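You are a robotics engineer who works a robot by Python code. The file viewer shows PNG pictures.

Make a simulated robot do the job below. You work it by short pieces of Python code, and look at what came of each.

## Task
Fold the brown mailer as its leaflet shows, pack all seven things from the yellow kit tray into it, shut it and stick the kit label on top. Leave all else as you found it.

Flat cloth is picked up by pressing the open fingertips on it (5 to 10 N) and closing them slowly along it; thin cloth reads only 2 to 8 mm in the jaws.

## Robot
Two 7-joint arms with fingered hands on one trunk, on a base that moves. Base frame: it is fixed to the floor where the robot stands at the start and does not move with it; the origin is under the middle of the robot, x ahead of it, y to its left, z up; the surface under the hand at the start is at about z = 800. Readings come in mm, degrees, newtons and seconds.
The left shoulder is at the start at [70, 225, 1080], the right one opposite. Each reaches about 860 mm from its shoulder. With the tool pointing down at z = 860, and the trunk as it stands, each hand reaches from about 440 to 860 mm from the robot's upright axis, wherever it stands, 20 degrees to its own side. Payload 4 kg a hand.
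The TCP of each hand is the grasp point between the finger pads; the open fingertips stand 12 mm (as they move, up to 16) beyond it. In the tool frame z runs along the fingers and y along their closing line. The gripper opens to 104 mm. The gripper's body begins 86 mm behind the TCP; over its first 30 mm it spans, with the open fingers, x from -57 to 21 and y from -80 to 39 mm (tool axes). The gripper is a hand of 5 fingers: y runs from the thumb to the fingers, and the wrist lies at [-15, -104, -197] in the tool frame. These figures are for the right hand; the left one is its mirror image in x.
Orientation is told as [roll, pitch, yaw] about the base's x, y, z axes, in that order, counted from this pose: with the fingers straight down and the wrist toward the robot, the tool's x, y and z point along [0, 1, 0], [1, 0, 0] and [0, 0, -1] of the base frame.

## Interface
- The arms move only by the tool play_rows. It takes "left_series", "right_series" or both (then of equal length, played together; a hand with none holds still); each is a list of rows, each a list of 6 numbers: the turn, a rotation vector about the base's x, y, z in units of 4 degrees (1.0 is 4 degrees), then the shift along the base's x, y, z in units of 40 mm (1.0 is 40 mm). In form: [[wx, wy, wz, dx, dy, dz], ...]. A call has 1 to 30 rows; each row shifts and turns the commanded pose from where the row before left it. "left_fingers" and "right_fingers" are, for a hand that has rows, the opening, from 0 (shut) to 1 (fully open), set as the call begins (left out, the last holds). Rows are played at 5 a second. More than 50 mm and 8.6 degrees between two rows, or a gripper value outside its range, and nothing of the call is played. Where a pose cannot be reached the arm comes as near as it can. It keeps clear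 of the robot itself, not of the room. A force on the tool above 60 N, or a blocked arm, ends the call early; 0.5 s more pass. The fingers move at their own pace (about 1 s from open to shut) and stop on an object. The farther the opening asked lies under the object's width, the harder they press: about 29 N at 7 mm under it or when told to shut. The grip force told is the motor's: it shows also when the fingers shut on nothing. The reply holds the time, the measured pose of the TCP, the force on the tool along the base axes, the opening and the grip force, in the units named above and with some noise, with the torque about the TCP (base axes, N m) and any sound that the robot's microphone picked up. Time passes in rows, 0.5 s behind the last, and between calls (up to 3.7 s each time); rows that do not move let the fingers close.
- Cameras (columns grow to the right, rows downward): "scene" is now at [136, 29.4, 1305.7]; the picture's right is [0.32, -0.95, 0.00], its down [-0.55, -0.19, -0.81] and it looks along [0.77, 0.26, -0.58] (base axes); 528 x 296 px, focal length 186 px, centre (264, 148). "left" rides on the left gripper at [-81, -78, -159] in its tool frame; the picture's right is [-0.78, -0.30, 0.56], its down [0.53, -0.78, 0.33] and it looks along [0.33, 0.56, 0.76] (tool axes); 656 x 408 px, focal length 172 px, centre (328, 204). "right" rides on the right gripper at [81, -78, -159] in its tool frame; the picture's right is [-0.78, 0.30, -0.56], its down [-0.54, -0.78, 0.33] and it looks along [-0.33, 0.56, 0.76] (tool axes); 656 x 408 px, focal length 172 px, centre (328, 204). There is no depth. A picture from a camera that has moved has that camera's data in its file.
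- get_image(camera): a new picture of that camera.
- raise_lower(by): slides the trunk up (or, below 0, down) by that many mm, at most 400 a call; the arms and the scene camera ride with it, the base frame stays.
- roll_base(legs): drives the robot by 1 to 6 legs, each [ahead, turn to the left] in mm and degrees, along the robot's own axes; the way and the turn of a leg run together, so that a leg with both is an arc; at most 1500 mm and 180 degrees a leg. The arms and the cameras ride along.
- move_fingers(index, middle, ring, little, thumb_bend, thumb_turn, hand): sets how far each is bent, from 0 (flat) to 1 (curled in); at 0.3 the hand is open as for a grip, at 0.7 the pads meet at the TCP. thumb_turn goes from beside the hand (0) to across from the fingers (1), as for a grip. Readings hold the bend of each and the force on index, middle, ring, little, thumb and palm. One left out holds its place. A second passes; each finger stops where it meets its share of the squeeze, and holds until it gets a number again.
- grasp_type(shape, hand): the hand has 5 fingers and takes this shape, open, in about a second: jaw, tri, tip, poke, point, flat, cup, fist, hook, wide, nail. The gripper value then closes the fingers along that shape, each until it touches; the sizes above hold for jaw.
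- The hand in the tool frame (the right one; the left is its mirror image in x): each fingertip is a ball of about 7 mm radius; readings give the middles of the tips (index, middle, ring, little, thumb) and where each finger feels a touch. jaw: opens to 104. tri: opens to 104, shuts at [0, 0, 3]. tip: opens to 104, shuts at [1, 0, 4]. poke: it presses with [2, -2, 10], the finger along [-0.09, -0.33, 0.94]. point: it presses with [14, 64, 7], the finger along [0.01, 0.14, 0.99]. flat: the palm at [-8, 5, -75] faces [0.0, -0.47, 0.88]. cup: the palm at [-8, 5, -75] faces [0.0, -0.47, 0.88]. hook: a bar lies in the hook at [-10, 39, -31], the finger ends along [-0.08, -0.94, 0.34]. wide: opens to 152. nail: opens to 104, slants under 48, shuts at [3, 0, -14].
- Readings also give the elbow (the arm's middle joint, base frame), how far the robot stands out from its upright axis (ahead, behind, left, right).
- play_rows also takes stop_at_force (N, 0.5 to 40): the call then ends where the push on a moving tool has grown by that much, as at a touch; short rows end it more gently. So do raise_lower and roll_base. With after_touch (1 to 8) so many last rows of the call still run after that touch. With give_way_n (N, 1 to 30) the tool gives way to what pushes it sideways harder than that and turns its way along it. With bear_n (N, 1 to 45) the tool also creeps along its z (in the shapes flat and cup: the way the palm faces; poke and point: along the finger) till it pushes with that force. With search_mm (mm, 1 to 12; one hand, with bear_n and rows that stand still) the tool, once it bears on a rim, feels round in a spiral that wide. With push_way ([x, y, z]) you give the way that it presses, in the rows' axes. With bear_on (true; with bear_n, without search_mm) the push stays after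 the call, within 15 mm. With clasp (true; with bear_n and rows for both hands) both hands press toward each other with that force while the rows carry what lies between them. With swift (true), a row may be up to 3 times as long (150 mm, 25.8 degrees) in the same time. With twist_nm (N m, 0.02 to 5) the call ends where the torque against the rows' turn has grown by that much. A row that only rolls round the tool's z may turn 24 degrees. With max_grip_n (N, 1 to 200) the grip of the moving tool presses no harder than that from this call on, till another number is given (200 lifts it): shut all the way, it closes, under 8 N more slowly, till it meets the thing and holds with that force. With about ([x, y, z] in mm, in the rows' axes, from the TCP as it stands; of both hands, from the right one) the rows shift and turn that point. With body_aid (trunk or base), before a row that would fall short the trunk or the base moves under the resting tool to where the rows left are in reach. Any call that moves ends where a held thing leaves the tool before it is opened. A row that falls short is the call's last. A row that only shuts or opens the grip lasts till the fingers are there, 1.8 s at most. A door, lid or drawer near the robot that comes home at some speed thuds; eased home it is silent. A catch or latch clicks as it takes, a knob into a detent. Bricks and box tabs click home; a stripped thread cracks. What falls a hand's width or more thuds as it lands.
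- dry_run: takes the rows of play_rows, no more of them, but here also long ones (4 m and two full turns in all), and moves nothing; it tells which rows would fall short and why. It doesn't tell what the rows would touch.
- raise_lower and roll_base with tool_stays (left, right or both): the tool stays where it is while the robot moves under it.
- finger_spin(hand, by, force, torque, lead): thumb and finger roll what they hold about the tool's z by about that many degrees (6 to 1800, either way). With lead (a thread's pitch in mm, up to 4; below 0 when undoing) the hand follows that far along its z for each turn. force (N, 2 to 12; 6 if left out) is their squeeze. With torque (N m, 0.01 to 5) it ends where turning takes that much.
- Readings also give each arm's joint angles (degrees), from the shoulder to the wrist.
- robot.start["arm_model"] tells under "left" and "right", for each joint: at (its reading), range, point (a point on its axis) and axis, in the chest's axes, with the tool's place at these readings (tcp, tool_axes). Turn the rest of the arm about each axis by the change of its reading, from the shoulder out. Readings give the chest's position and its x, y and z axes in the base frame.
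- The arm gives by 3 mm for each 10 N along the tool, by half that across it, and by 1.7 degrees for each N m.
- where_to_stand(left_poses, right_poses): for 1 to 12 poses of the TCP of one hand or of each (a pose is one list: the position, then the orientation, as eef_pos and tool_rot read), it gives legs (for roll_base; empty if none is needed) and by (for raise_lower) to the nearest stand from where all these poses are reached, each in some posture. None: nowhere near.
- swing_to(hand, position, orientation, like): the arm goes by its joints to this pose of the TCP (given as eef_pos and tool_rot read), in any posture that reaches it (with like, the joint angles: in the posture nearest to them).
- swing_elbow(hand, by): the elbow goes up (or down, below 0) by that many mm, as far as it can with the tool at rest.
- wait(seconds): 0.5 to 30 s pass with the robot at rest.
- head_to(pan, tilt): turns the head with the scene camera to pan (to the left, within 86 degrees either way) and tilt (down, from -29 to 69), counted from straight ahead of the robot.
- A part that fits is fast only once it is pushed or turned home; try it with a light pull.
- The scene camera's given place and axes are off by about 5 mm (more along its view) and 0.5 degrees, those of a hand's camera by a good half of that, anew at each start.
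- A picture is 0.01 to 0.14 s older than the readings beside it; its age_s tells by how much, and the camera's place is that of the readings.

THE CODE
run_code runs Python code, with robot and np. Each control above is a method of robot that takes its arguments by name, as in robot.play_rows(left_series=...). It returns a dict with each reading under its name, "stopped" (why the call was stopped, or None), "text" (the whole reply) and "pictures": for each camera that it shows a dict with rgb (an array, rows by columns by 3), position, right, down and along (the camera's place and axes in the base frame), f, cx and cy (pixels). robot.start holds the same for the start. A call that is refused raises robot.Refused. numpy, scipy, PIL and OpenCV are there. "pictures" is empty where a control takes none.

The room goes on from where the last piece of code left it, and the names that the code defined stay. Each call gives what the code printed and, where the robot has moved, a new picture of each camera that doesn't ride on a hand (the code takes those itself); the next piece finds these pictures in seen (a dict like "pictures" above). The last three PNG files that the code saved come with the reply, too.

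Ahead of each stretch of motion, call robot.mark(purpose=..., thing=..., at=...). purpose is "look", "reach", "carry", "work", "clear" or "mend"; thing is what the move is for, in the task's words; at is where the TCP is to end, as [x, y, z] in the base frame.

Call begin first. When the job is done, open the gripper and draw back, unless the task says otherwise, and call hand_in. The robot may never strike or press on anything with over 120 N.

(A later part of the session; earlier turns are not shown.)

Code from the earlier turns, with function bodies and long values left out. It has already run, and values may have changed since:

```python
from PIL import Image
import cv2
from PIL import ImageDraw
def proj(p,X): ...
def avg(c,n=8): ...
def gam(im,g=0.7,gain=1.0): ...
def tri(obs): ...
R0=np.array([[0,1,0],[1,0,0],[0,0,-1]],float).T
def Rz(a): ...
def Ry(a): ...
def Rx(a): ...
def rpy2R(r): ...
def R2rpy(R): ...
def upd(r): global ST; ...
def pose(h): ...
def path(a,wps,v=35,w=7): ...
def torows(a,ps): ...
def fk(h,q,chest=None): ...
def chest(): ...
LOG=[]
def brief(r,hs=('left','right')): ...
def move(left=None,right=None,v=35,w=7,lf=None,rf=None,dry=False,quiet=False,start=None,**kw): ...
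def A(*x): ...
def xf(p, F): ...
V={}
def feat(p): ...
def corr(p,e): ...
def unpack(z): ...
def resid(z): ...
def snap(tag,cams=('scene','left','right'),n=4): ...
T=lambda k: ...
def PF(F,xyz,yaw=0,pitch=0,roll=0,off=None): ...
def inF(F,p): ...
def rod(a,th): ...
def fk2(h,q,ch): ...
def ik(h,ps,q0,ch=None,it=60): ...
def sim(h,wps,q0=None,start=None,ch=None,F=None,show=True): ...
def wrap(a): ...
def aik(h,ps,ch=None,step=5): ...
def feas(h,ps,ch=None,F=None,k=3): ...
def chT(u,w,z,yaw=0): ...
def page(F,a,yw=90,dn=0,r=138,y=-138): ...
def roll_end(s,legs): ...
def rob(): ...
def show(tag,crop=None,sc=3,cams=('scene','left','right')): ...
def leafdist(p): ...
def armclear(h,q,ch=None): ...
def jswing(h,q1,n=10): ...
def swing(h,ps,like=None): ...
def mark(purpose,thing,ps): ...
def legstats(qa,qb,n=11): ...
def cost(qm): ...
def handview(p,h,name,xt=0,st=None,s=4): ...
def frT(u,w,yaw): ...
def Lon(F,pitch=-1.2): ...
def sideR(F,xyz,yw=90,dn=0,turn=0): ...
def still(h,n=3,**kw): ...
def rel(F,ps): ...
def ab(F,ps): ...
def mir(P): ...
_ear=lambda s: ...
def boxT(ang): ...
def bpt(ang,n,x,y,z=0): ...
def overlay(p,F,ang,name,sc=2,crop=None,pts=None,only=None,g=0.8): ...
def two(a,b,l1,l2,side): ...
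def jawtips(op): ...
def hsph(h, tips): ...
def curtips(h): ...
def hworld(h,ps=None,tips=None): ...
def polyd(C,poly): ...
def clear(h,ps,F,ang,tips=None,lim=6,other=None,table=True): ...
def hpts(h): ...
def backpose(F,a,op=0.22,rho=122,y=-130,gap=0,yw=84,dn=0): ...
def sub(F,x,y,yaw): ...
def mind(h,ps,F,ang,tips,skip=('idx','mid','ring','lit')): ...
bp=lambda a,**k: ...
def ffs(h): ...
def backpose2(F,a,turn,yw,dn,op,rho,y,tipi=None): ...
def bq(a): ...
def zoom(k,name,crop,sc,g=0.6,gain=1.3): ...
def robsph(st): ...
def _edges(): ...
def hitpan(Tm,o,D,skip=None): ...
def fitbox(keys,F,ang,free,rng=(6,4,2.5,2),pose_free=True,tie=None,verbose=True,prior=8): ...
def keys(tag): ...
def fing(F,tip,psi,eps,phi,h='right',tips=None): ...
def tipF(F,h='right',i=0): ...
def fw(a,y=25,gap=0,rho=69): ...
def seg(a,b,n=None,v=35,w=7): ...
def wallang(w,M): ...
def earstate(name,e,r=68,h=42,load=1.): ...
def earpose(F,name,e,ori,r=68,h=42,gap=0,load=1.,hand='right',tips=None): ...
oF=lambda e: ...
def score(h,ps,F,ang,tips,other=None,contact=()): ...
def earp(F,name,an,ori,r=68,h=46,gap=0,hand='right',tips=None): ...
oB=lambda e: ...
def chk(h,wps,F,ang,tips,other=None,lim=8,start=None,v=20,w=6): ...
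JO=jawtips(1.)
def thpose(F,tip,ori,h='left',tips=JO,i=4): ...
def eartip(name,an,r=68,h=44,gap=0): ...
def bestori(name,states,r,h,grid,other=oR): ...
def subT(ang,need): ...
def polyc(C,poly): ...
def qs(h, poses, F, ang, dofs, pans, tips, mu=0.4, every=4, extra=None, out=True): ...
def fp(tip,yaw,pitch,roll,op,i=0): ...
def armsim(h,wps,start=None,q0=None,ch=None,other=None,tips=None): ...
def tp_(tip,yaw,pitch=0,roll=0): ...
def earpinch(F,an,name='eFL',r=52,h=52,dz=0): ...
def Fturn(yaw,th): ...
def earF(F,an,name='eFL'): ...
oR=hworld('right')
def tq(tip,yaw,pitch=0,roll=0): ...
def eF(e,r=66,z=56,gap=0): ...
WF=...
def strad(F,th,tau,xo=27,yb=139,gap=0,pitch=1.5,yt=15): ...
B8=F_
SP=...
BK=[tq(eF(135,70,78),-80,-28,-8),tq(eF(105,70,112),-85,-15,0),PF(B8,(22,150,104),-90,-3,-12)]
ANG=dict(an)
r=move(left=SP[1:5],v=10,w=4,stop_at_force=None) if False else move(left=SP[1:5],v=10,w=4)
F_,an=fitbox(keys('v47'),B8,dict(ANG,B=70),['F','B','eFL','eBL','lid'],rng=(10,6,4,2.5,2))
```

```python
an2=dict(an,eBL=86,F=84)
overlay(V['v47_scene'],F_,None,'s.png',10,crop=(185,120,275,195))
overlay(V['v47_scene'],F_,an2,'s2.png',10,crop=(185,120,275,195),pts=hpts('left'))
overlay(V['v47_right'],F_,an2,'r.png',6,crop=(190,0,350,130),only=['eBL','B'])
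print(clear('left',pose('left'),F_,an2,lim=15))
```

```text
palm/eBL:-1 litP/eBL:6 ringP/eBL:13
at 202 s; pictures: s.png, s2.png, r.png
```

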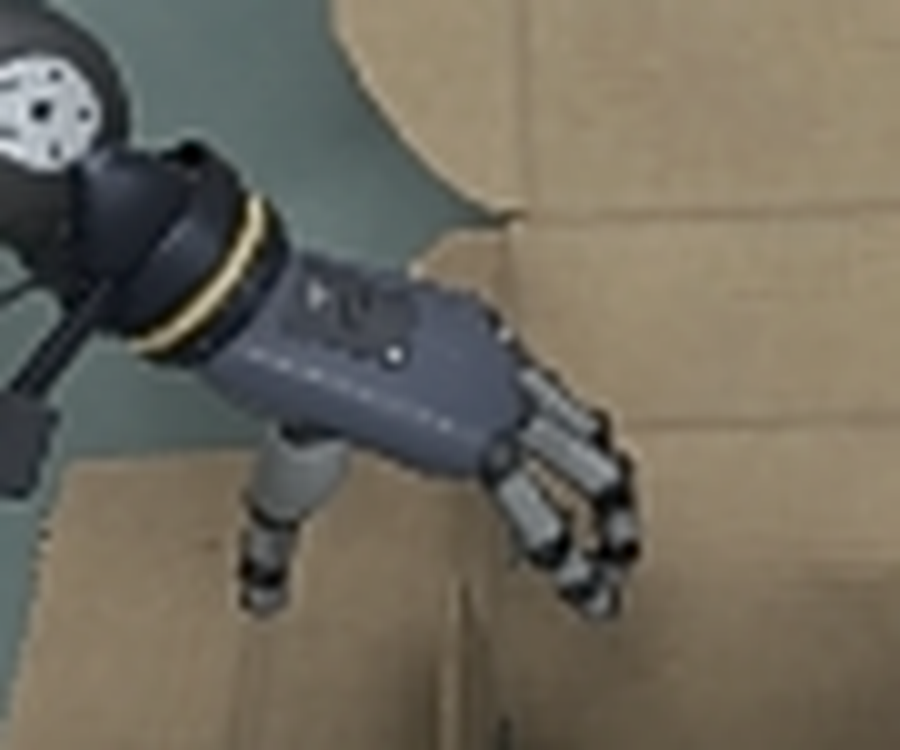

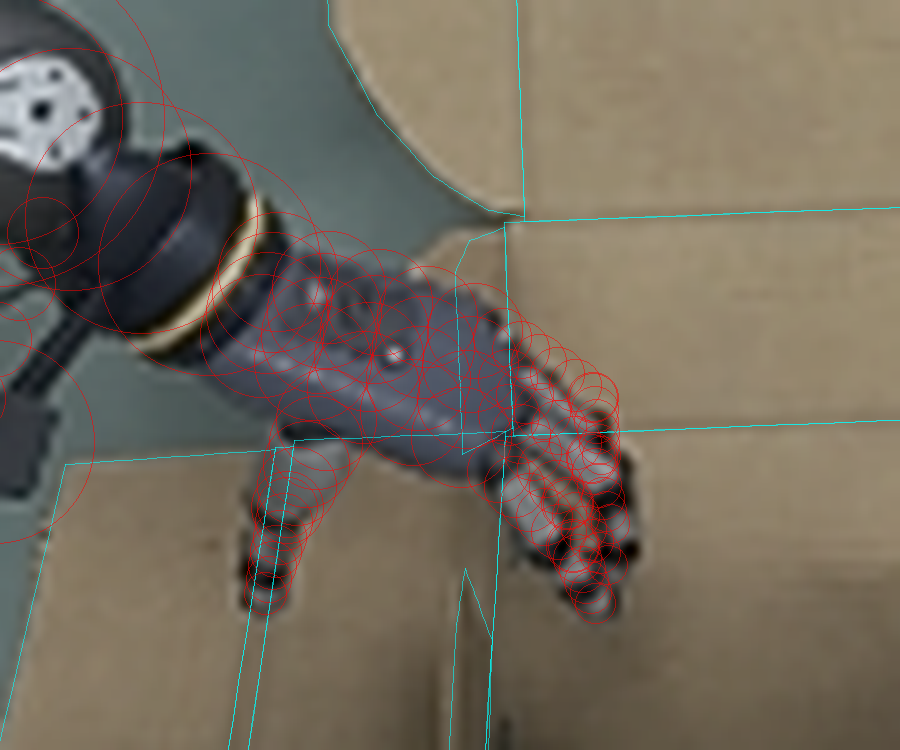

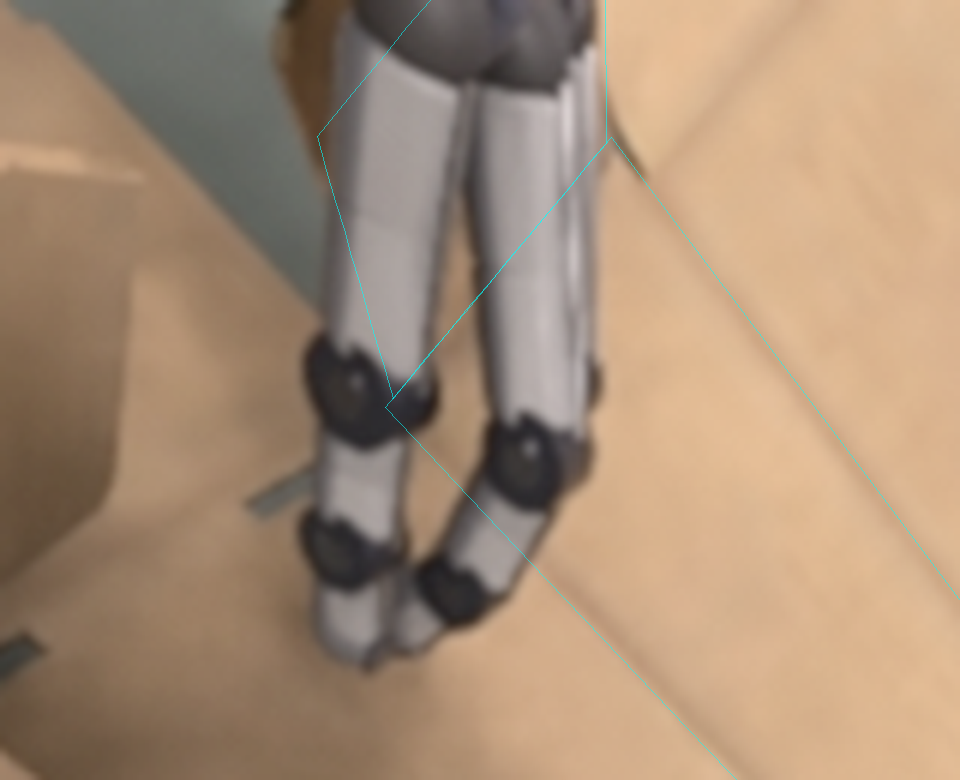

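```python
S=set()
for l in LOG:
    for h in ('left','right'):
        if h+'_bend' in l:
            t=np.array(l[h+'_fingertips'][4])*(A(1,1,1) if h=='right' else A(-1,1,1));S.add((l[h+'_bend'][5],l[h+'_bend'][4],l[h+'_shape'],tuple(np.round(t))))
seenk=set()
for s in sorted(S):
    k=(round(s[0],1),round(s[1]*20))
    if k not in seenk: seenk.add(k);print(s)
S=set()
for l in LOG:
    for h in ('left','right'):
        if h+'_bend' in l and max(l[h+'_finger forces'])<1:
            t=np.array(l[h+'_fingertips'])*(A(1,1,1) if h=='right' else A(-1,1,1));S.add((l[h+'_bend'][1],l[h+'_shape'],tuple(np.round(t[1]))))
seenk=set()
for s in sorted(S):
    k=(round(s[0]*25),s[1])
    if k not in seenk: seenk.add(k);print(s)
print(robot.start.keys())
```

```text
(0.0, 0.7, 'flat', (np.float64(41.0), np.float64(56.0), np.float64(-47.0)))
(0.11, 0.33, 'flat', (np.float64(49.0), np.float64(51.0), np.float64(-45.0)))
(0.53, 0.39, 'fingers', (np.float64(64.0), np.float64(-25.0), np.float64(-16.0)))
(0.67, 0.57, 'fingers', (np.float64(60.0), np.float64(-28.0), np.float64(-12.0)))
(0.74, 0.59, 'fingers', (np.float64(53.0), np.float64(-29.0), np.float64(-8.0)))
(0.76, 0.57, 'fingers', (np.float64(51.0), np.float64(-28.0), np.float64(-7.0)))
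(0.82, 0.6, 'fingers', (np.float64(43.0), np.float64(-31.0), np.float64(-3.0)))
(0.88, 0.32, 'jaw', (np.float64(9.0), np.float64(-52.0), np.float64(4.0)))
(0.89, 0.55, 'fingers', (np.float64(20.0), np.float64(-29.0), np.float64(2.0)))
(0.97, 0.3, 'jaw', (np.float64(-1.0), np.float64(-59.0), np.float64(2.0)))
(0.97, 0.34, 'jaw', (np.float64(0.0), np.float64(-60.0), np.float64(1.0)))
(0.97, 0.38, 'jaw', (np.float64(-0.0), np.float64(-58.0), np.float64(0.0)))
(0.99, 0.47, 'jaw', (np.float64(-1.0), np.float64(-38.0), np.float64(3.0)))
(0.99, 0.57, 'jaw', (np.float64(2.0), np.float64(-24.0), np.float64(3.0)))
(0.99, 0.6, 'fingers', (np.float64(3.0), np.float64(-18.0), np.float64(2.0)))
(1.0, 0.48, 'jaw', (np.float64(-0.0), np.float64(-38.0), np.float64(4.0)))
(1.0, 0.63, 'jaw', (np.float64(1.0), np.float64(-7.0), np.float64(-2.0)))
(1.0, 0.68, 'jaw', (np.float64(-0.0), np.float64(-11.0), np.float64(3.0)))
(0.0, 'flat', (np.float64(-12.0), np.float64(106.0), np.float64(-20.0)))
(0.28, 'jaw', (np.float64(-11.0), np.float64(62.0), np.float64(3.0)))
(0.3, 'jaw', (np.float64(-11.0), np.float64(58.0), np.float64(4.0)))
(0.48, 'jaw', (np.float64(-11.0), np.float64(34.0), np.float64(4.0)))
(0.53, 'jaw', (np.float64(-11.0), np.float64(29.0), np.float64(4.0)))
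(0.59, 'jaw', (np.float64(-11.0), np.float64(21.0), np.float64(3.0)))
(0.66, 'jaw', (np.float64(-11.0), np.float64(12.0), np.float64(4.0)))
(0.72, 'fingers', (np.float64(-11.0), np.float64(9.0), np.float64(-5.0)))
(0.92, 'fingers', (np.float64(-10.0), np.float64(-15.0), np.float64(-44.0)))
(0.95, 'fingers', (np.float64(-9.0), np.float64(-12.0), np.float64(-49.0)))
dict_keys(['stopped', 'text', 'time', 'left_eef_pos', 'left_tool_rot', 'left_contact_force', 'left_torque', 'left_opening', 'left_grasp_force', 'left_shape', 'left_bend', 'left_finger forces', 'left_fingertips', 'left_joint angles', 'left_elbow', 'right_eef_pos', 'right_tool_rot', 'right_contact_force', 'right_torque', 'right_opening', 'right_grasp_force', 'right_shape', 'right_bend', 'right_finger forces', 'right_fingertips', 'right_joint angles', 'right_elbow', 'trunk travel left (down, up)', 'robot x, y, heading', 'stands out', 'chest position', 'chest axes', 'head pan, tilt', 'pictures', 'arm_model'])
at 202 s; pictures: none, as the robot has not moved
```

```python
zoom('v45_right','a.png',(140,0,400,200),5,0.7,1.2)
zoom('v44_left','b.png',(190,40,330,180),8,0.7,1.2)
zoom('v31_left','c.png',(240,0,460,170),6,0.6,1.3)
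```

```text
at 202 s; pictures: a.png, b.png, c.png
```

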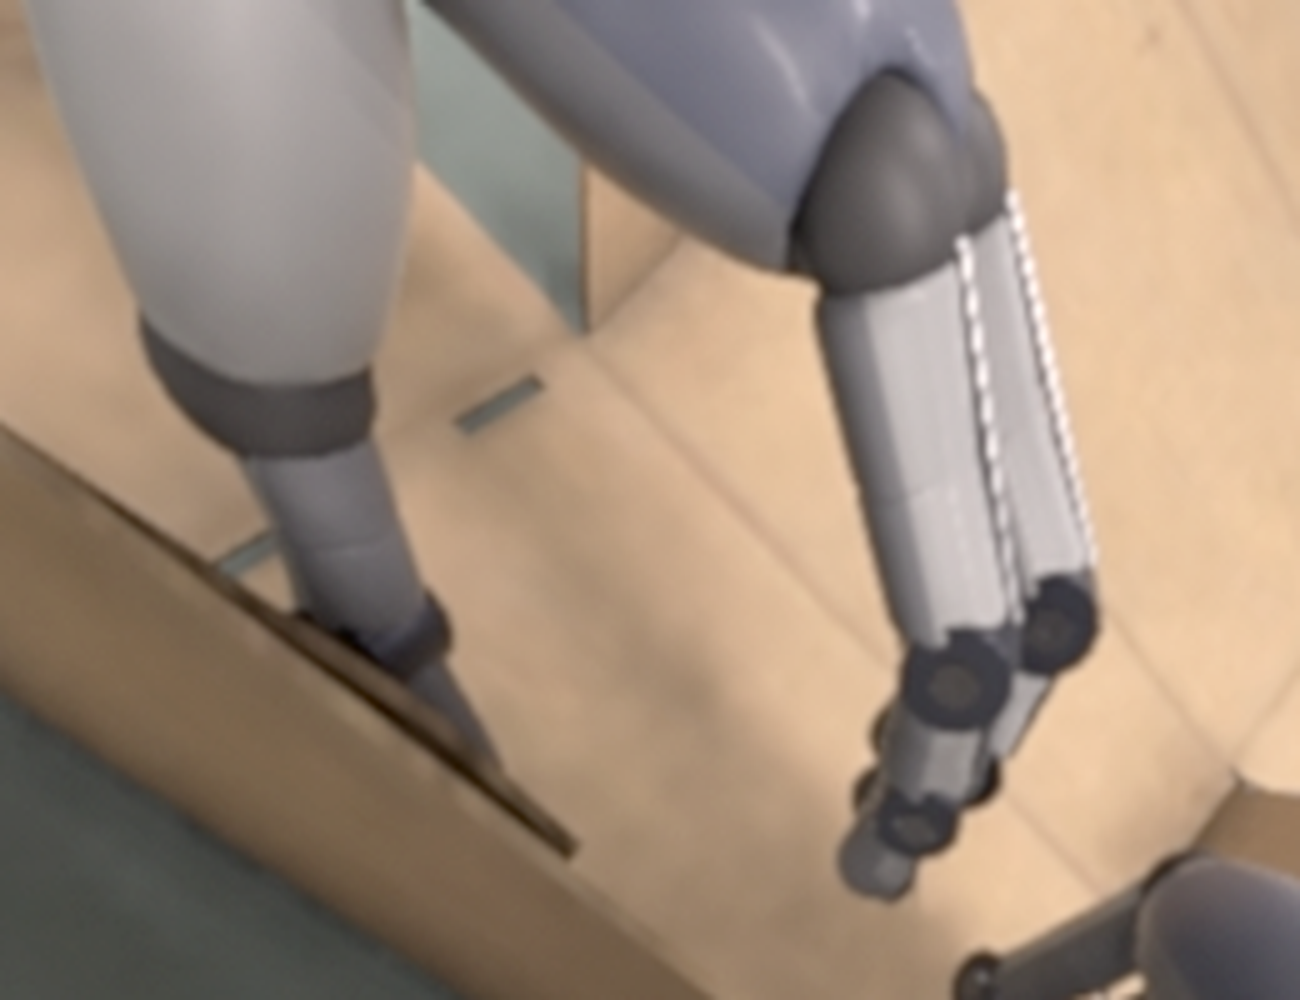

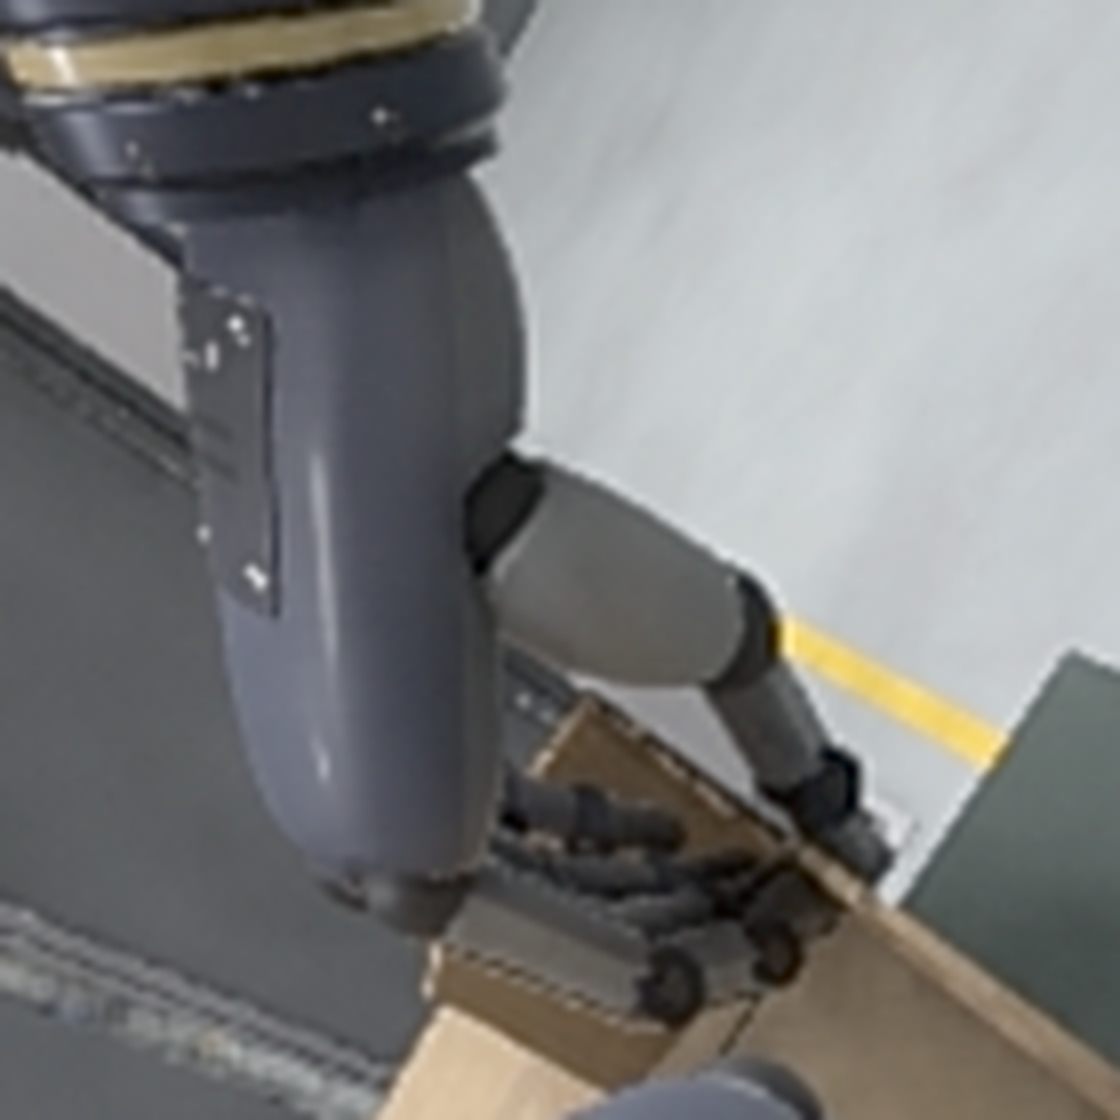

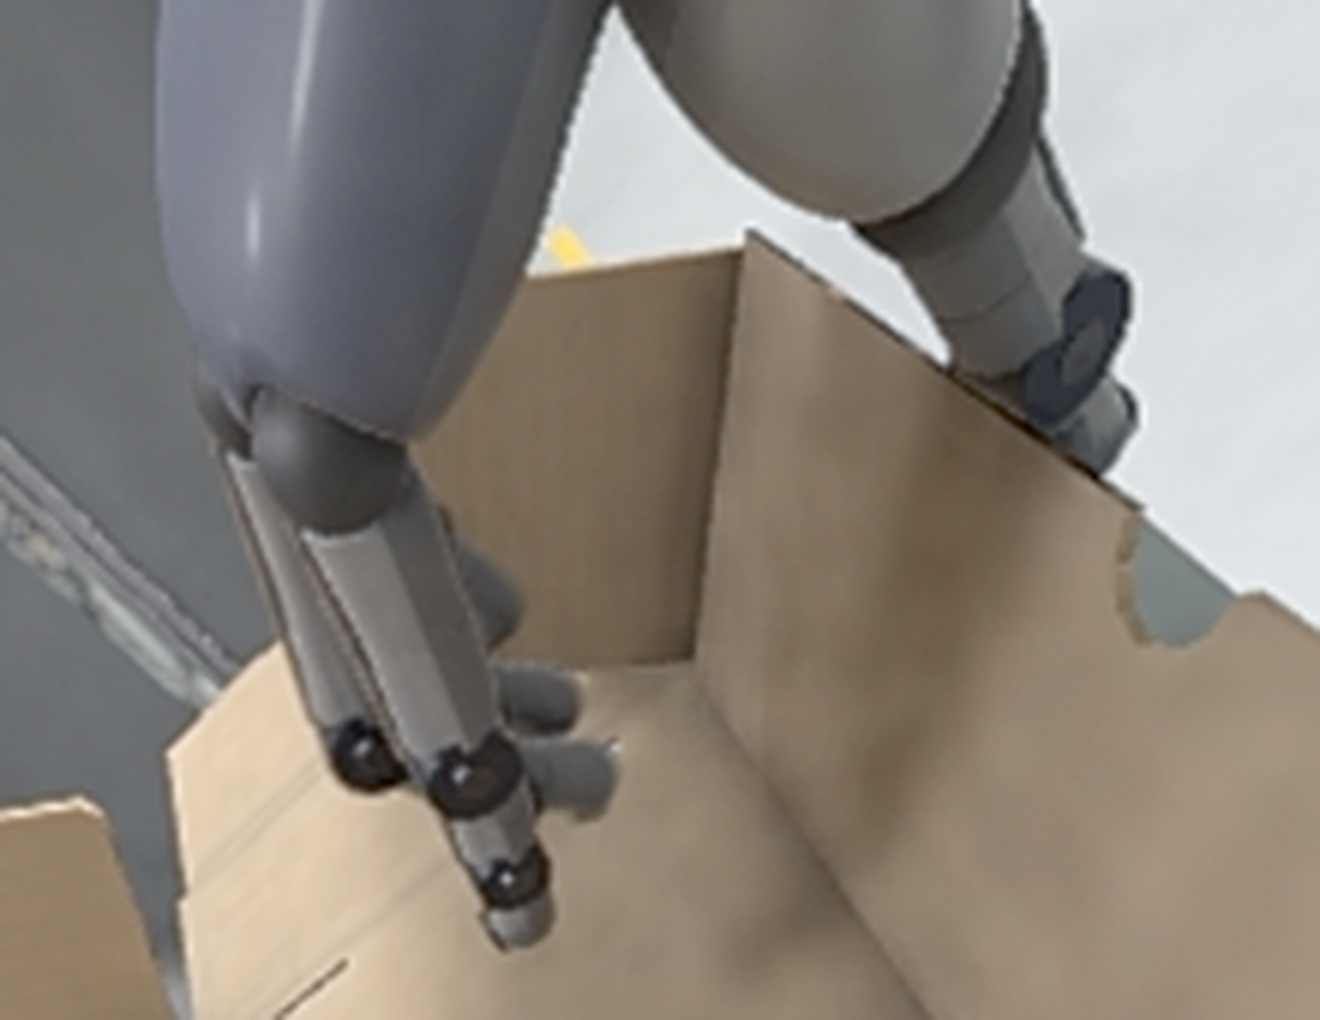

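```python
def hv(key,h,name,xt):
    st=V[key]['st'];tp=np.array(st[h+'_eef_pos']);R=rpy2R(st[h+'_tool_rot'])
    ys=np.arange(-110,90,.2);zs=np.arange(-190,30,.2);Y,Z=np.meshgrid(ys,zs)
    X=tp+np.stack([np.full_like(Y,xt),Y,Z],-1)@R.T
    uv,w=proj(V[key],X.reshape(-1,3));uv=uv.reshape(*Y.shape,2)
    im=cv2.remap(gam(V[key]['rgb'],.65,1.25),(uv[...,0]-.5).astype('f4'),(uv[...,1]-.5).astype('f4'),cv2.INTER_CUBIC)
    im=Image.fromarray(im);d=ImageDraw.Draw(im,'RGBA')
    for y in range(-100,90,20): d.line([((y+110)*5,0),((y+110)*5,1100)],fill=(0,255,255,70));d.text(((y+110)*5+2,2),str(y),fill=(255,255,0))
    for z in range(-180,30,20): d.line([(0,(z+190)*5),(1000,(z+190)*5)],fill=(0,255,255,70));d.text((2,(z+190)*5+2),str(z),fill=(255,255,0))
    d.line([((y+110)*5,(-75+.534*(y-5)+190)*5) for y in (-50,35)],fill=(255,0,0,200))
    for t in st[h+'_fingertips']: d.ellipse([(t[1]+110-7)*5,(t[2]+190-7)*5,(t[1]+110+7)*5,(t[2]+190+7)*5],outline=(0,255,0))
    im.save(name);print(key,'cam in tool',np.round(R.T@(V[key]['position']-tp)))
hv('v44_left','right','a.png',5)
hv('v47_left','right','b.png',5)
hv('v45_right','left','c.png',-5)
```

```text
v44_left cam in tool [ 244.  -10. -196.]
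v47_left cam in tool [ 253.   47. -192.]
v45_right cam in tool [-120.   42.  -93.]
at 202 s; pictures: a.png, b.png, c.png
```

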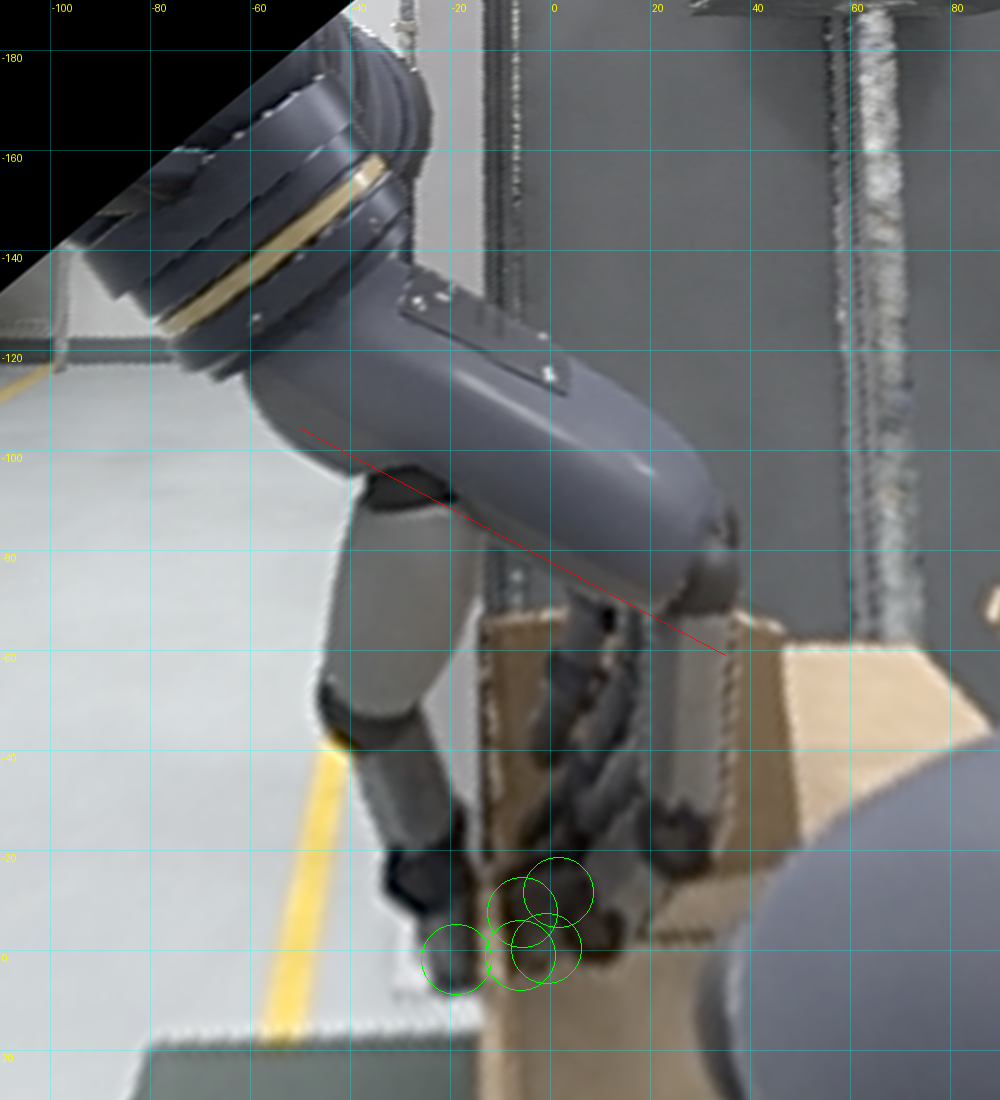

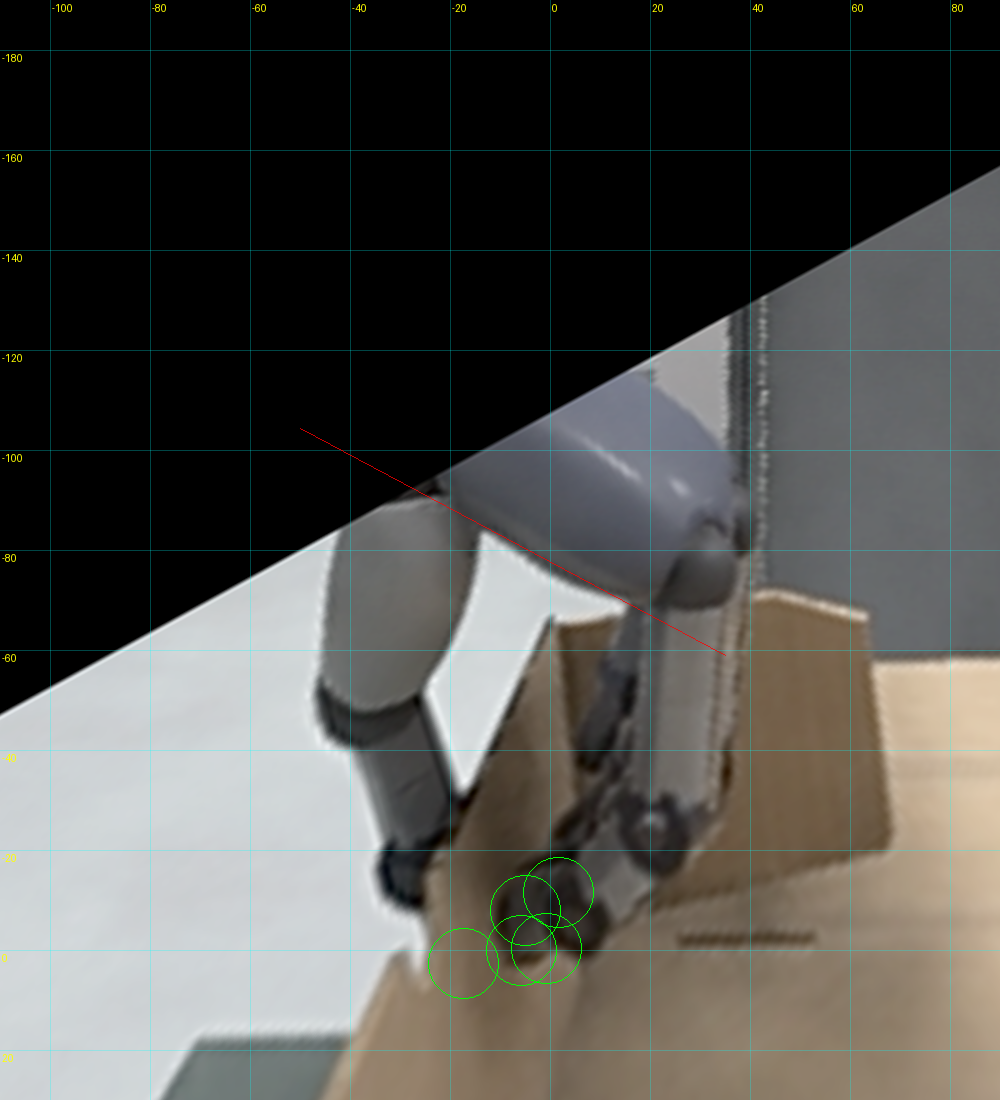

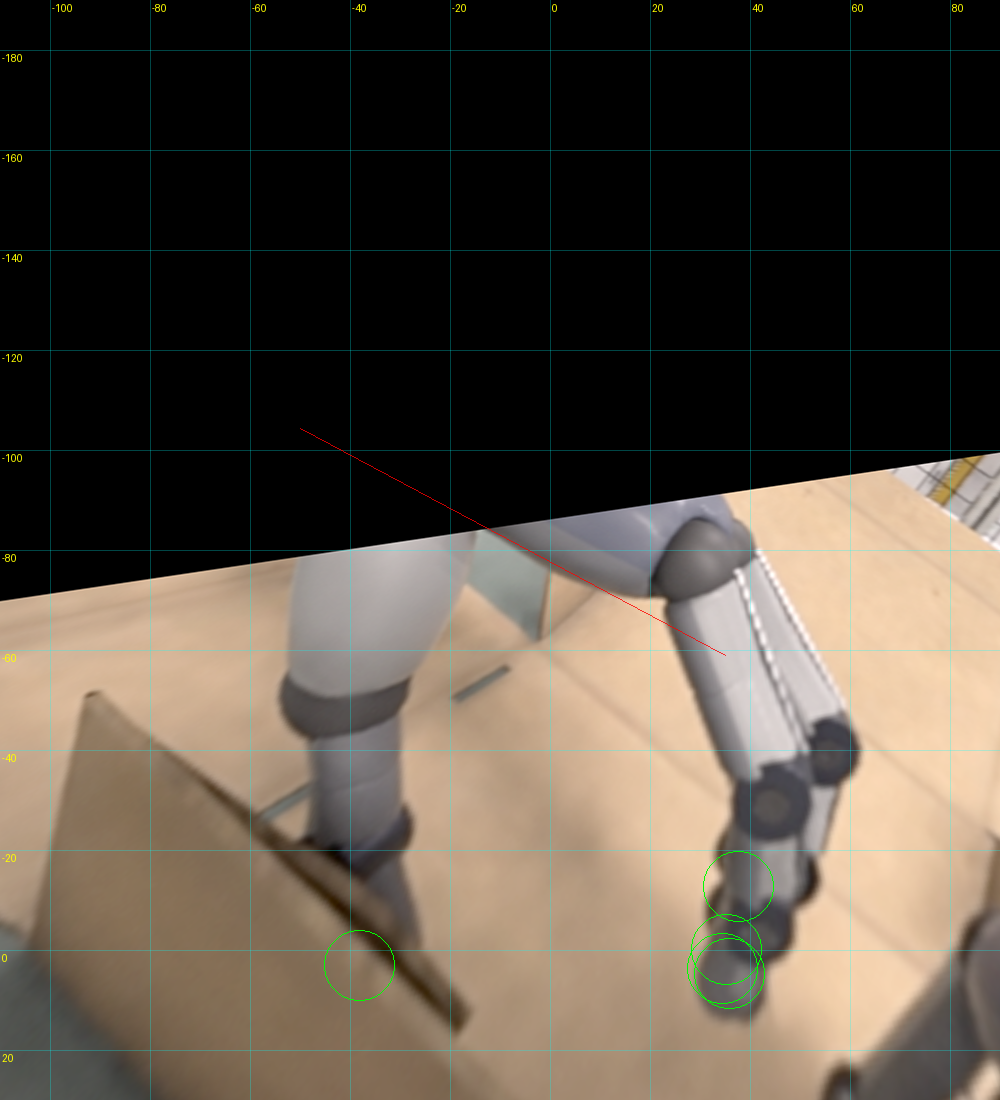

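```python
B8=frT(478.0,-759.5,1.25);ANG=dict(an,F=84,eBL=74,eFL=88,B=40,lid=-4)
WT=jawtips(.19).copy();WT[4]=A(66,-36,-17);print(WT)
def strad(F,th,tau,xo=27,yb=139,gap=0,pitch=-20,yt=2,yaw=-100):
    c=A(91+77*np.cos(np.radians(th))-63*np.sin(np.radians(th)),yb,1+77*np.sin(np.radians(th))+63*np.cos(np.radians(th)))
    R=F[1]@Ry(tau)@Rz(yaw)@Ry(pitch)@R0;pt=A(18+xo,yt,-75+.534*(yt-5)+gap)
    return (F[0]+F[1]@c-R@pt,R)
plan=[(40,74,strad(B8,40,28,6,152,gap=22,pitch=-25,yt=0)),(40,74,strad(B8,40,28,6,152,pitch=-25,yt=0)),(52,78,strad(B8,52,23,8,148,pitch=-25,yt=0)),(64,83,strad(B8,64,16,11,143,pitch=-25,yt=0)),(75,88,strad(B8,75,8,17,137,pitch=-24,yt=-1)),(82,91,strad(B8,82,3,25,134,pitch=-21,yt=-2)),(86,92,strad(B8,86,0,32,133,pitch=-20,yt=-3))]
for th,e,ps in plan:
    n,C,r_=hworld('left',ps,WT);Cb=(C-B8[0])@B8[1];n=np.array(n)
    print(th,np.round(inF(B8,ps[0])),'idx',np.round(Cb[n=='idx'][-1]),'mid',np.round(Cb[n=='mid'][-1]),'th',np.round(Cb[n=='th'][-1]),clear('left',ps,B8,dict(ANG,B=th,eBL=e),WT,lim=10,other=oR))
p,R=pose('left')
UP=[(p+B8[1]@A(-2,3,30),R)]
chk('left',UP+[plan[0][2]],B8,ANG,JO,oR,lim=8)
armsim('left',UP+[x[2] for x in plan],other=oR,tips=WT)
d=move(left=UP+[x[2] for x in plan],v=30,w=7,dry=True)
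```

```text
[[  5.55  16.95   4.45]
 [-11.    16.95   4.  ]
 [-27.45  17.95   0.  ]
 [-41.55  19.95 -12.  ]
 [ 66.   -36.   -17.  ]]
40 [ 61. 133.  67.] idx [ 55. 117.  74.] mid [ 70. 114.  67.] th [ 10. 184.  95.] 
40 [ 51. 124.  50.] idx [ 45. 108.  57.] mid [ 59. 105.  50.] th [ -1. 175.  78.] palm/eBL:-1 thP/eBL:7
52 [ 32. 120.  48.] idx [ 26. 104.  54.] mid [ 41. 101.  48.] th [-21. 171.  71.] palm/eBL:-1 thP/eBL:10
64 [ 16. 116.  40.] idx [  9. 100.  45.] mid [24. 97. 41.] th [-40. 166.  56.] palm/eBL:-1
75 [  0. 111.  27.] idx [-8. 95. 31.] mid [ 9. 92. 29.] th [-57. 162.  36.] palm/eBL:-2
82 [-12. 112.  16.] idx [-20.  96.  18.] mid [-4. 93. 18.] th [-70. 162.  22.] palm/eBL:-2 mid/base:9 idx/base:9 palm/eFL:9
86 [-21. 112.   9.] idx [-29.  96.  10.] mid [-13.  93.  11.] th [-79. 163.  12.] palm/eFL:1 palm/eBL:1 idx/base:1 mid/base:2 th/oL:3 idx/table:3 mid/table:4 th/table:5 ring/base:6 ring/table:8
left err 0/0 q [  88.   46. -114.   98.  122.  -44.  -54.] elb [ 347. -286.  392.] wr [ 523. -503.  257.] leaf 100 oth 144
left err 0/0 q [ 68.  32. -95.  53. 157. -79. -83.] elb [ 372. -353.  297.] wr [ 636. -450.  165.] leaf 72 oth 147
left err 0/0 q [ 66.  31. -95.  54. 157. -77. -84.] elb [ 369. -355.  288.] wr [ 625. -460.  148.] leaf 84 oth 160
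left err 0/0 q [ 66.  36. -96.  65. 155. -69. -86.] elb [ 356. -330.  293.] wr [ 599. -464.  154.] leaf 73 oth 145
left err 0/0 q [ 65.  41. -95.  75. 152. -60. -90.] elb [ 341. -309.  295.] wr [ 568. -469.  156.] leaf 70 oth 132
left err 0/0 q [ 64.  44. -96.  84. 147. -51. -93.] elb [ 328. -294.  297.] wr [ 536. -477.  157.] leaf 70 oth 121
left err 0/0 q [ 65.  46. -99.  90. 142. -44. -93.] elb [ 321. -284.  303.] wr [ 512. -484.  160.] leaf 73 oth 118
left err 0/0 q [  64.   48. -100.   94.  139.  -40.  -93.] elb [ 316. -278.  304.] wr [ 495. -486.  158.] leaf 78 oth 117
16 every row is in reach
left fingertips at the last pose, as now bent (base frame): [[676.0, -478.0, 826.0], [693.0, -477.0, 827.0], [709.0, -472.0, 831.0], [722.0, -460.0, 847.0], [656.0, -370.0, 788.0]]
at 204 s; pictures: scene
```

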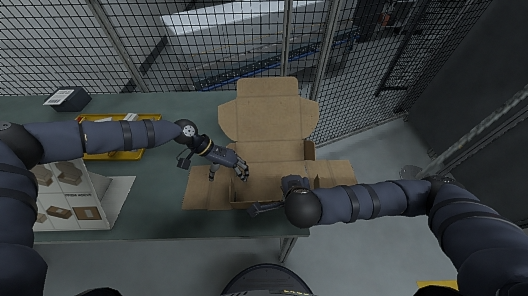

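```python
mark('mend','back left ear, to hold front and back wall up',plan[1][2])
r=move(left=UP+[plan[0][2]],v=25,w=6)
r=upd(robot.move_fingers(index=0.62,middle=0.62,ring=0.62,little=0.55,thumb_bend=0.25,thumb_turn=0.58,hand='left'));brief(r,('left',));print(r['left_bend'],r['left_fingertips'])
snap('v48');F_,an=fitbox(keys('v48'),B8,ANG,['F','B','eFL','eBL','lid'])
overlay(V['v48_scene'],F_,an,'s.png',5,crop=(150,70,360,230));overlay(V['v48_left'],F_,an,'l.png',2);overlay(V['v48_right'],F_,an,'r.png',2)
```

```text
t 206.6 stopped: None
left pos [734.5, -372.4, 869.5] rot [-31.3, -27.2, -62.4] F [-0.1, -0.8, 0.0] T [0.0, -0.02, -0.01] open 96.0 grip 0.1 ff [0.1, 0.0, 0.0, 0.0, 0.0, 0.0] elb [473.1, -187.7, 1079.7]
  >> right_touch: [[9.6, -9.9, -2.4], [-9.3, -10.8, 0.8], -, -, [1.0, -13.4, 0.5]]
  >> left joints allow a turn about the tool's z of: [30.0, -220.0]
t 207.9 stopped: None
left pos [734.8, -372.1, 869.6] rot [-31.3, -27.1, -62.4] F [0.0, 0.1, -1.1] T [0.0, 0.02, 0.01] open 88.7 grip 0.1 ff [0.0, 0.0, 0.1, 0.0, 0.0, 0.0] elb [474.9, -186.0, 1077.1]
  >> left_mean force: [-0.14, 0.02, 0.06]
  >> right_mean force: [-2.68, -2.03, 13.34]
  >> right_touch: [[9.0, -10.3, -1.8], [-10.8, -11.3, 0.7], -, -, [1.1, -13.0, 1.0]]
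[0.51, 0.61, 0.61, 0.47, 0.33, 0.64] [[-7.2, 28.5, 6.9], [11.5, 18.9, 4.2], [27.3, 19.0, -0.2], [45.2, 39.7, -12.3], [-51.5, -64.3, -11.7]]
pose [ 479.3 -759.4] yaw 1.4 {'F': (np.float64(82.9), 45), 'B': (np.float64(41.1), 0), 'eFL': (np.float64(87.9), 52), 'eBL': (np.float64(75.8), 19), 'lid': (np.float64(-4.8), 0)} n 544 med 0.56
at 208 s; pictures: scene, s.png, l.png, r.png
```

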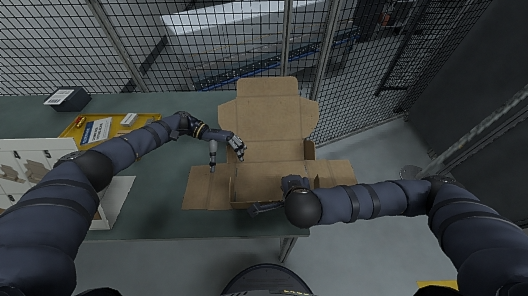

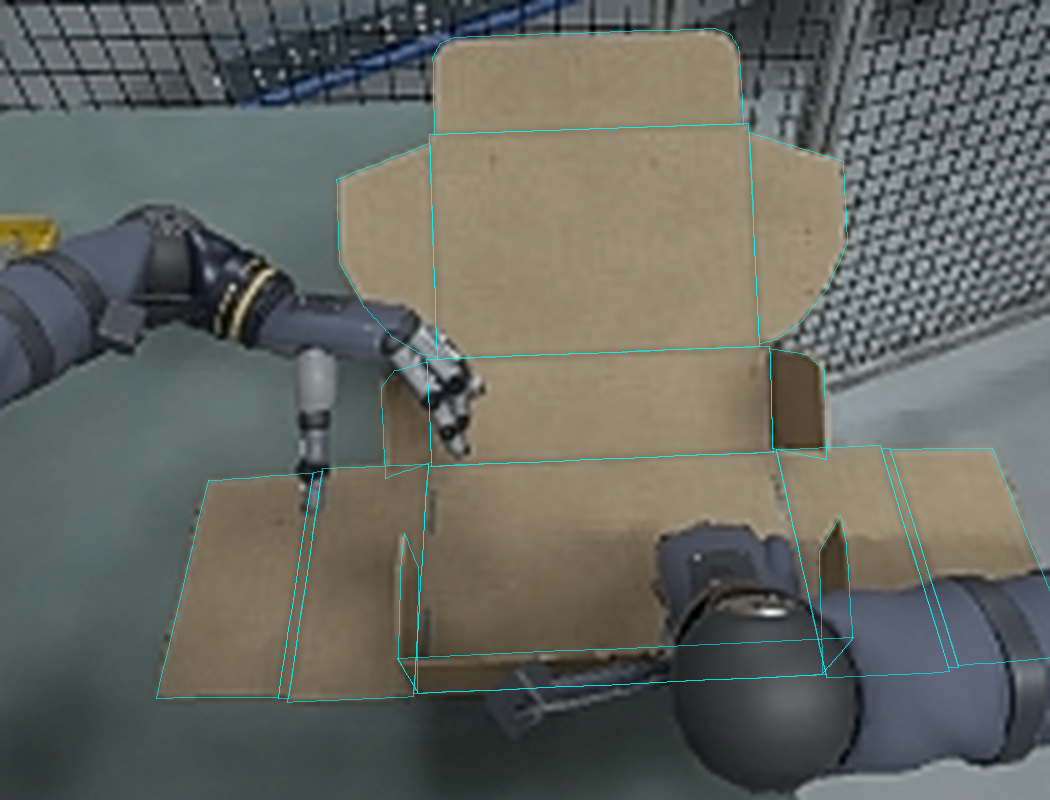

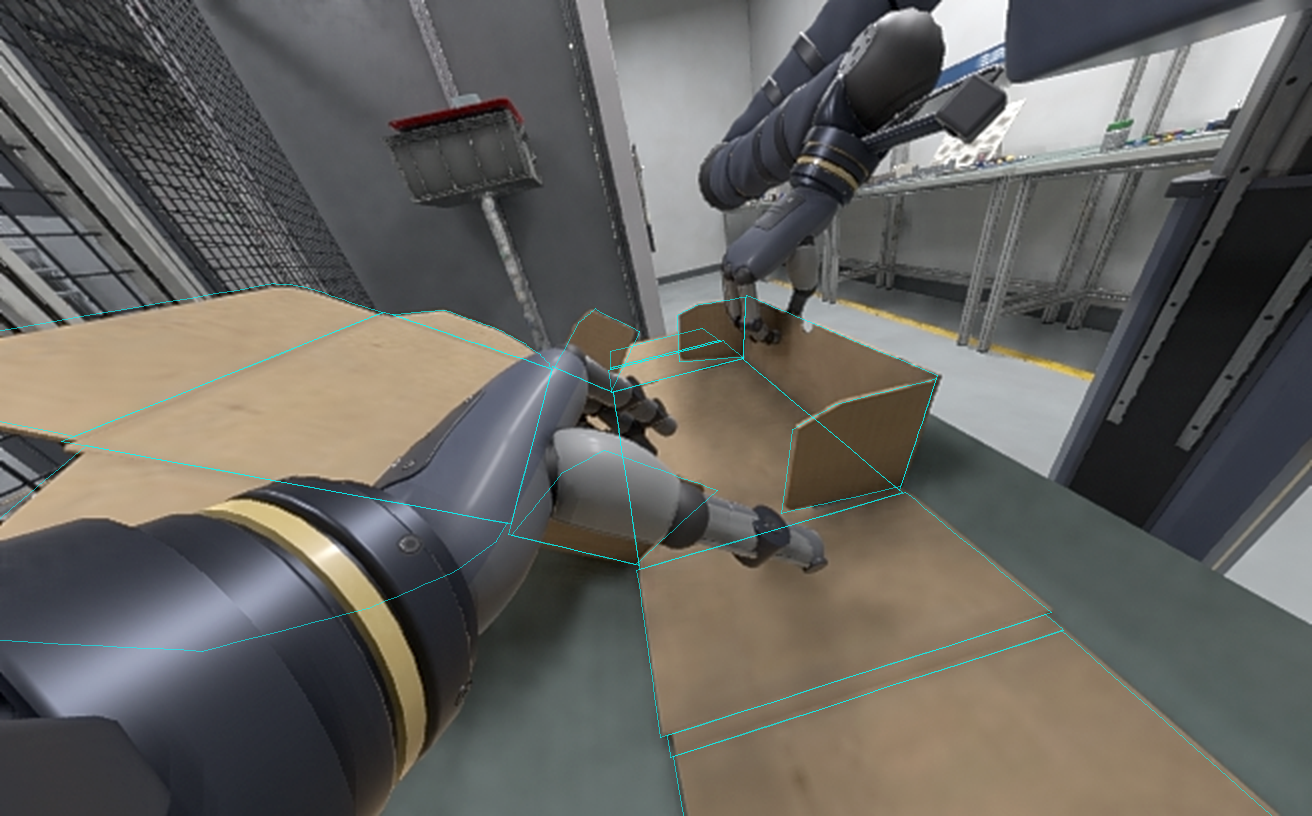

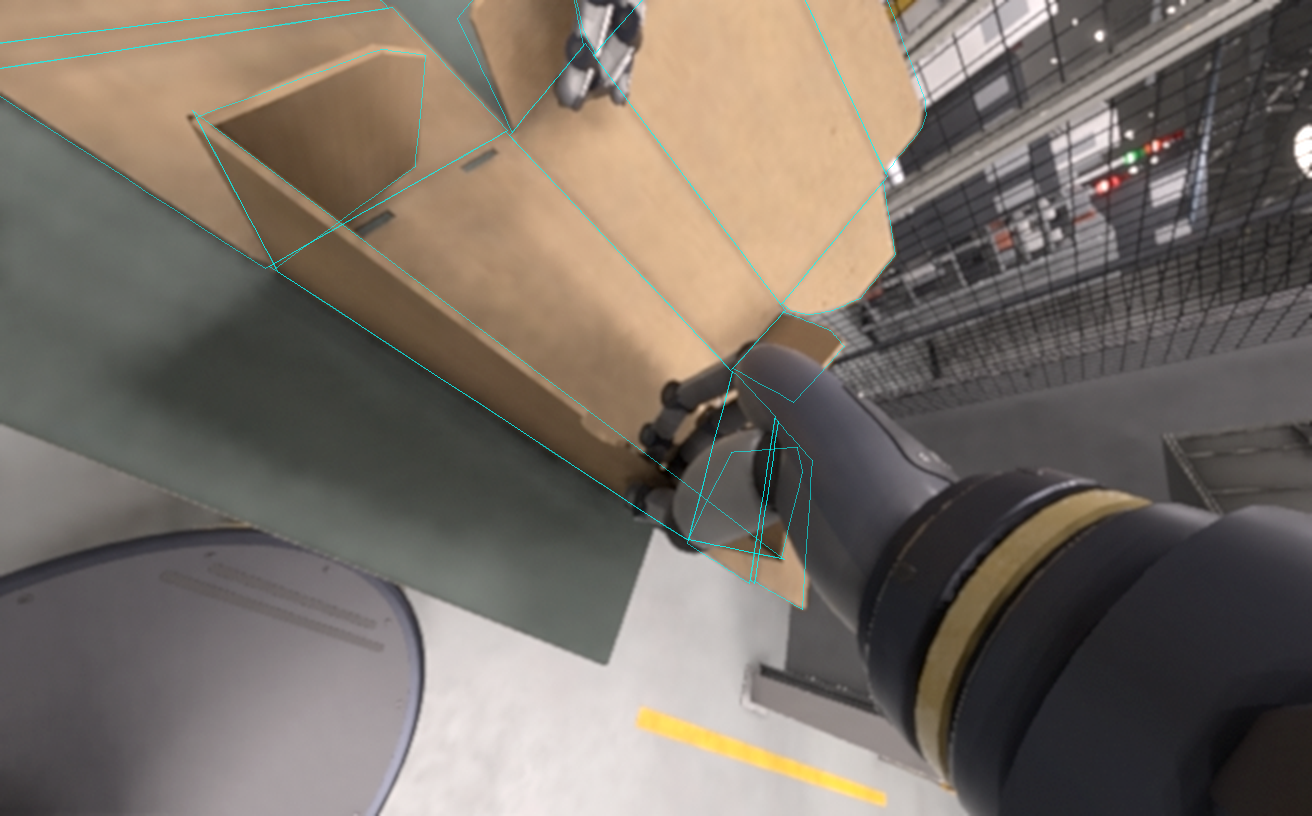

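```python
r=upd(robot.wait(seconds=1.0));print(r['left_bend'],r['left_fingertips'])
T_=curtips('left')
for pt in (-15,-18,-20,-24): print(pt,np.round(T_[:,2]*np.cos(np.radians(pt))+T_[:,1]*np.sin(np.radians(pt)),1))
```

```text
[0.61, 0.61, 0.62, 0.54, 0.34, 0.57] [[-5.9, 17.5, 4.2], [11.3, 17.9, 3.8], [26.2, 17.4, -0.1], [43.1, 29.1, -12.1], [-62.1, -61.9, -15.6]]
-15 [ -0.5  -1.   -4.6 -19.2   1. ]
-18 [ -1.4  -1.9  -5.5 -20.5   4.3]
-20 [ -2.   -2.6  -6.  -21.3   6.5]
-24 [ -3.3  -3.8  -7.2 -22.9  10.9]
at 209 s; pictures: scene
```

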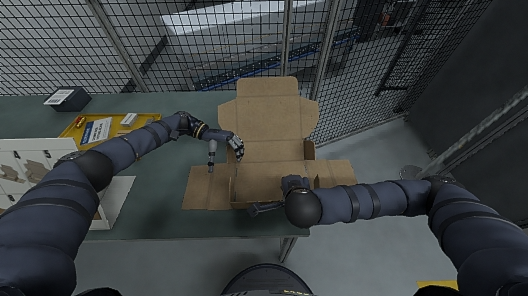

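```python
r=upd(robot.move_fingers(thumb_bend=0.27,thumb_turn=0.43,hand='left'));print(r['left_bend'],r['left_fingertips'])
T_=curtips('left')
for pt in (-15,-18,-20,-24): print(pt,np.round(T_[:,2]*np.cos(np.radians(pt))+T_[:,1]*np.sin(np.radians(pt)),1))
B8=frT(478.3,-759.5,1.3);ANG=dict(ANG,B=41,eBL=76)
plan=[(41,76,strad(B8,41,28,6,150,pitch=-25,yt=0)),(52,78,strad(B8,52,23,7,148,pitch=-25,yt=0)),(64,83,strad(B8,64,16,10,143,pitch=-25,yt=0)),(75,88,strad(B8,75,8,17,137,pitch=-24,yt=-1)),(82,91,strad(B8,82,3,25,134,pitch=-21,yt=-2)),(86,92,strad(B8,86,0,32,133,pitch=-20,yt=-3))]
for th,e,ps in plan:
    n,C,r_=hworld('left',ps,T_);Cb=(C-B8[0])@B8[1];n=np.array(n)
    print(th,np.round(inF(B8,ps[0])),'idx',np.round(Cb[n=='idx'][-1]),'mid',np.round(Cb[n=='mid'][-1]),'th',np.round(Cb[n=='th'][-1]),clear('left',ps,B8,dict(ANG,B=th,eBL=e),T_,lim=10,other=oR))
```

```text
[0.62, 0.61, 0.62, 0.54, 0.3, 0.42] [[-5.9, 17.5, 4.2], [11.3, 17.9, 3.8], [26.2, 17.4, -0.1], [43.1, 29.1, -12.1], [-79.2, -55.7, -28.5]]
-15 [ -0.5  -1.   -4.6 -19.2 -13.1]
-18 [ -1.4  -1.9  -5.5 -20.5  -9.9]
-20 [ -2.   -2.6  -6.  -21.3  -7.7]
-24 [ -3.3  -3.8  -7.2 -22.9  -3.4]
41 [ 49. 122.  51.] idx [ 43. 105.  58.] mid [ 58. 102.  51.] th [ -9. 197.  84.] palm/eBL:-1 thP/eBL:8
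52 [ 33. 120.  48.] idx [ 27. 104.  54.] mid [ 42. 100.  48.] th [-28. 195.  76.] palm/eBL:-1 thP/eBL:10
64 [ 17. 116.  39.] idx [ 9. 99. 45.] mid [26. 96. 41.] th [-47. 191.  60.] palm/eBL:-1
75 [  0. 111.  27.] idx [-8. 94. 31.] mid [ 9. 91. 30.] th [-66. 186.  40.] palm/eBL:-2
82 [-12. 112.  16.] idx [-21.  95.  19.] mid [-4. 92. 18.] th [-79. 187.  26.] palm/eBL:-2 palm/eFL:9 mid/base:9 idx/base:10
86 [-21. 112.   9.] idx [-30.  96.  11.] mid [-13.  92.  11.] th [-88. 187.  16.] palm/eFL:1 palm/eBL:1 idx/base:2 mid/base:2 idx/table:4 mid/table:4 ring/base:6 th/oL:7 ring/table:8 th/table:9
at 210 s; pictures: scene
```

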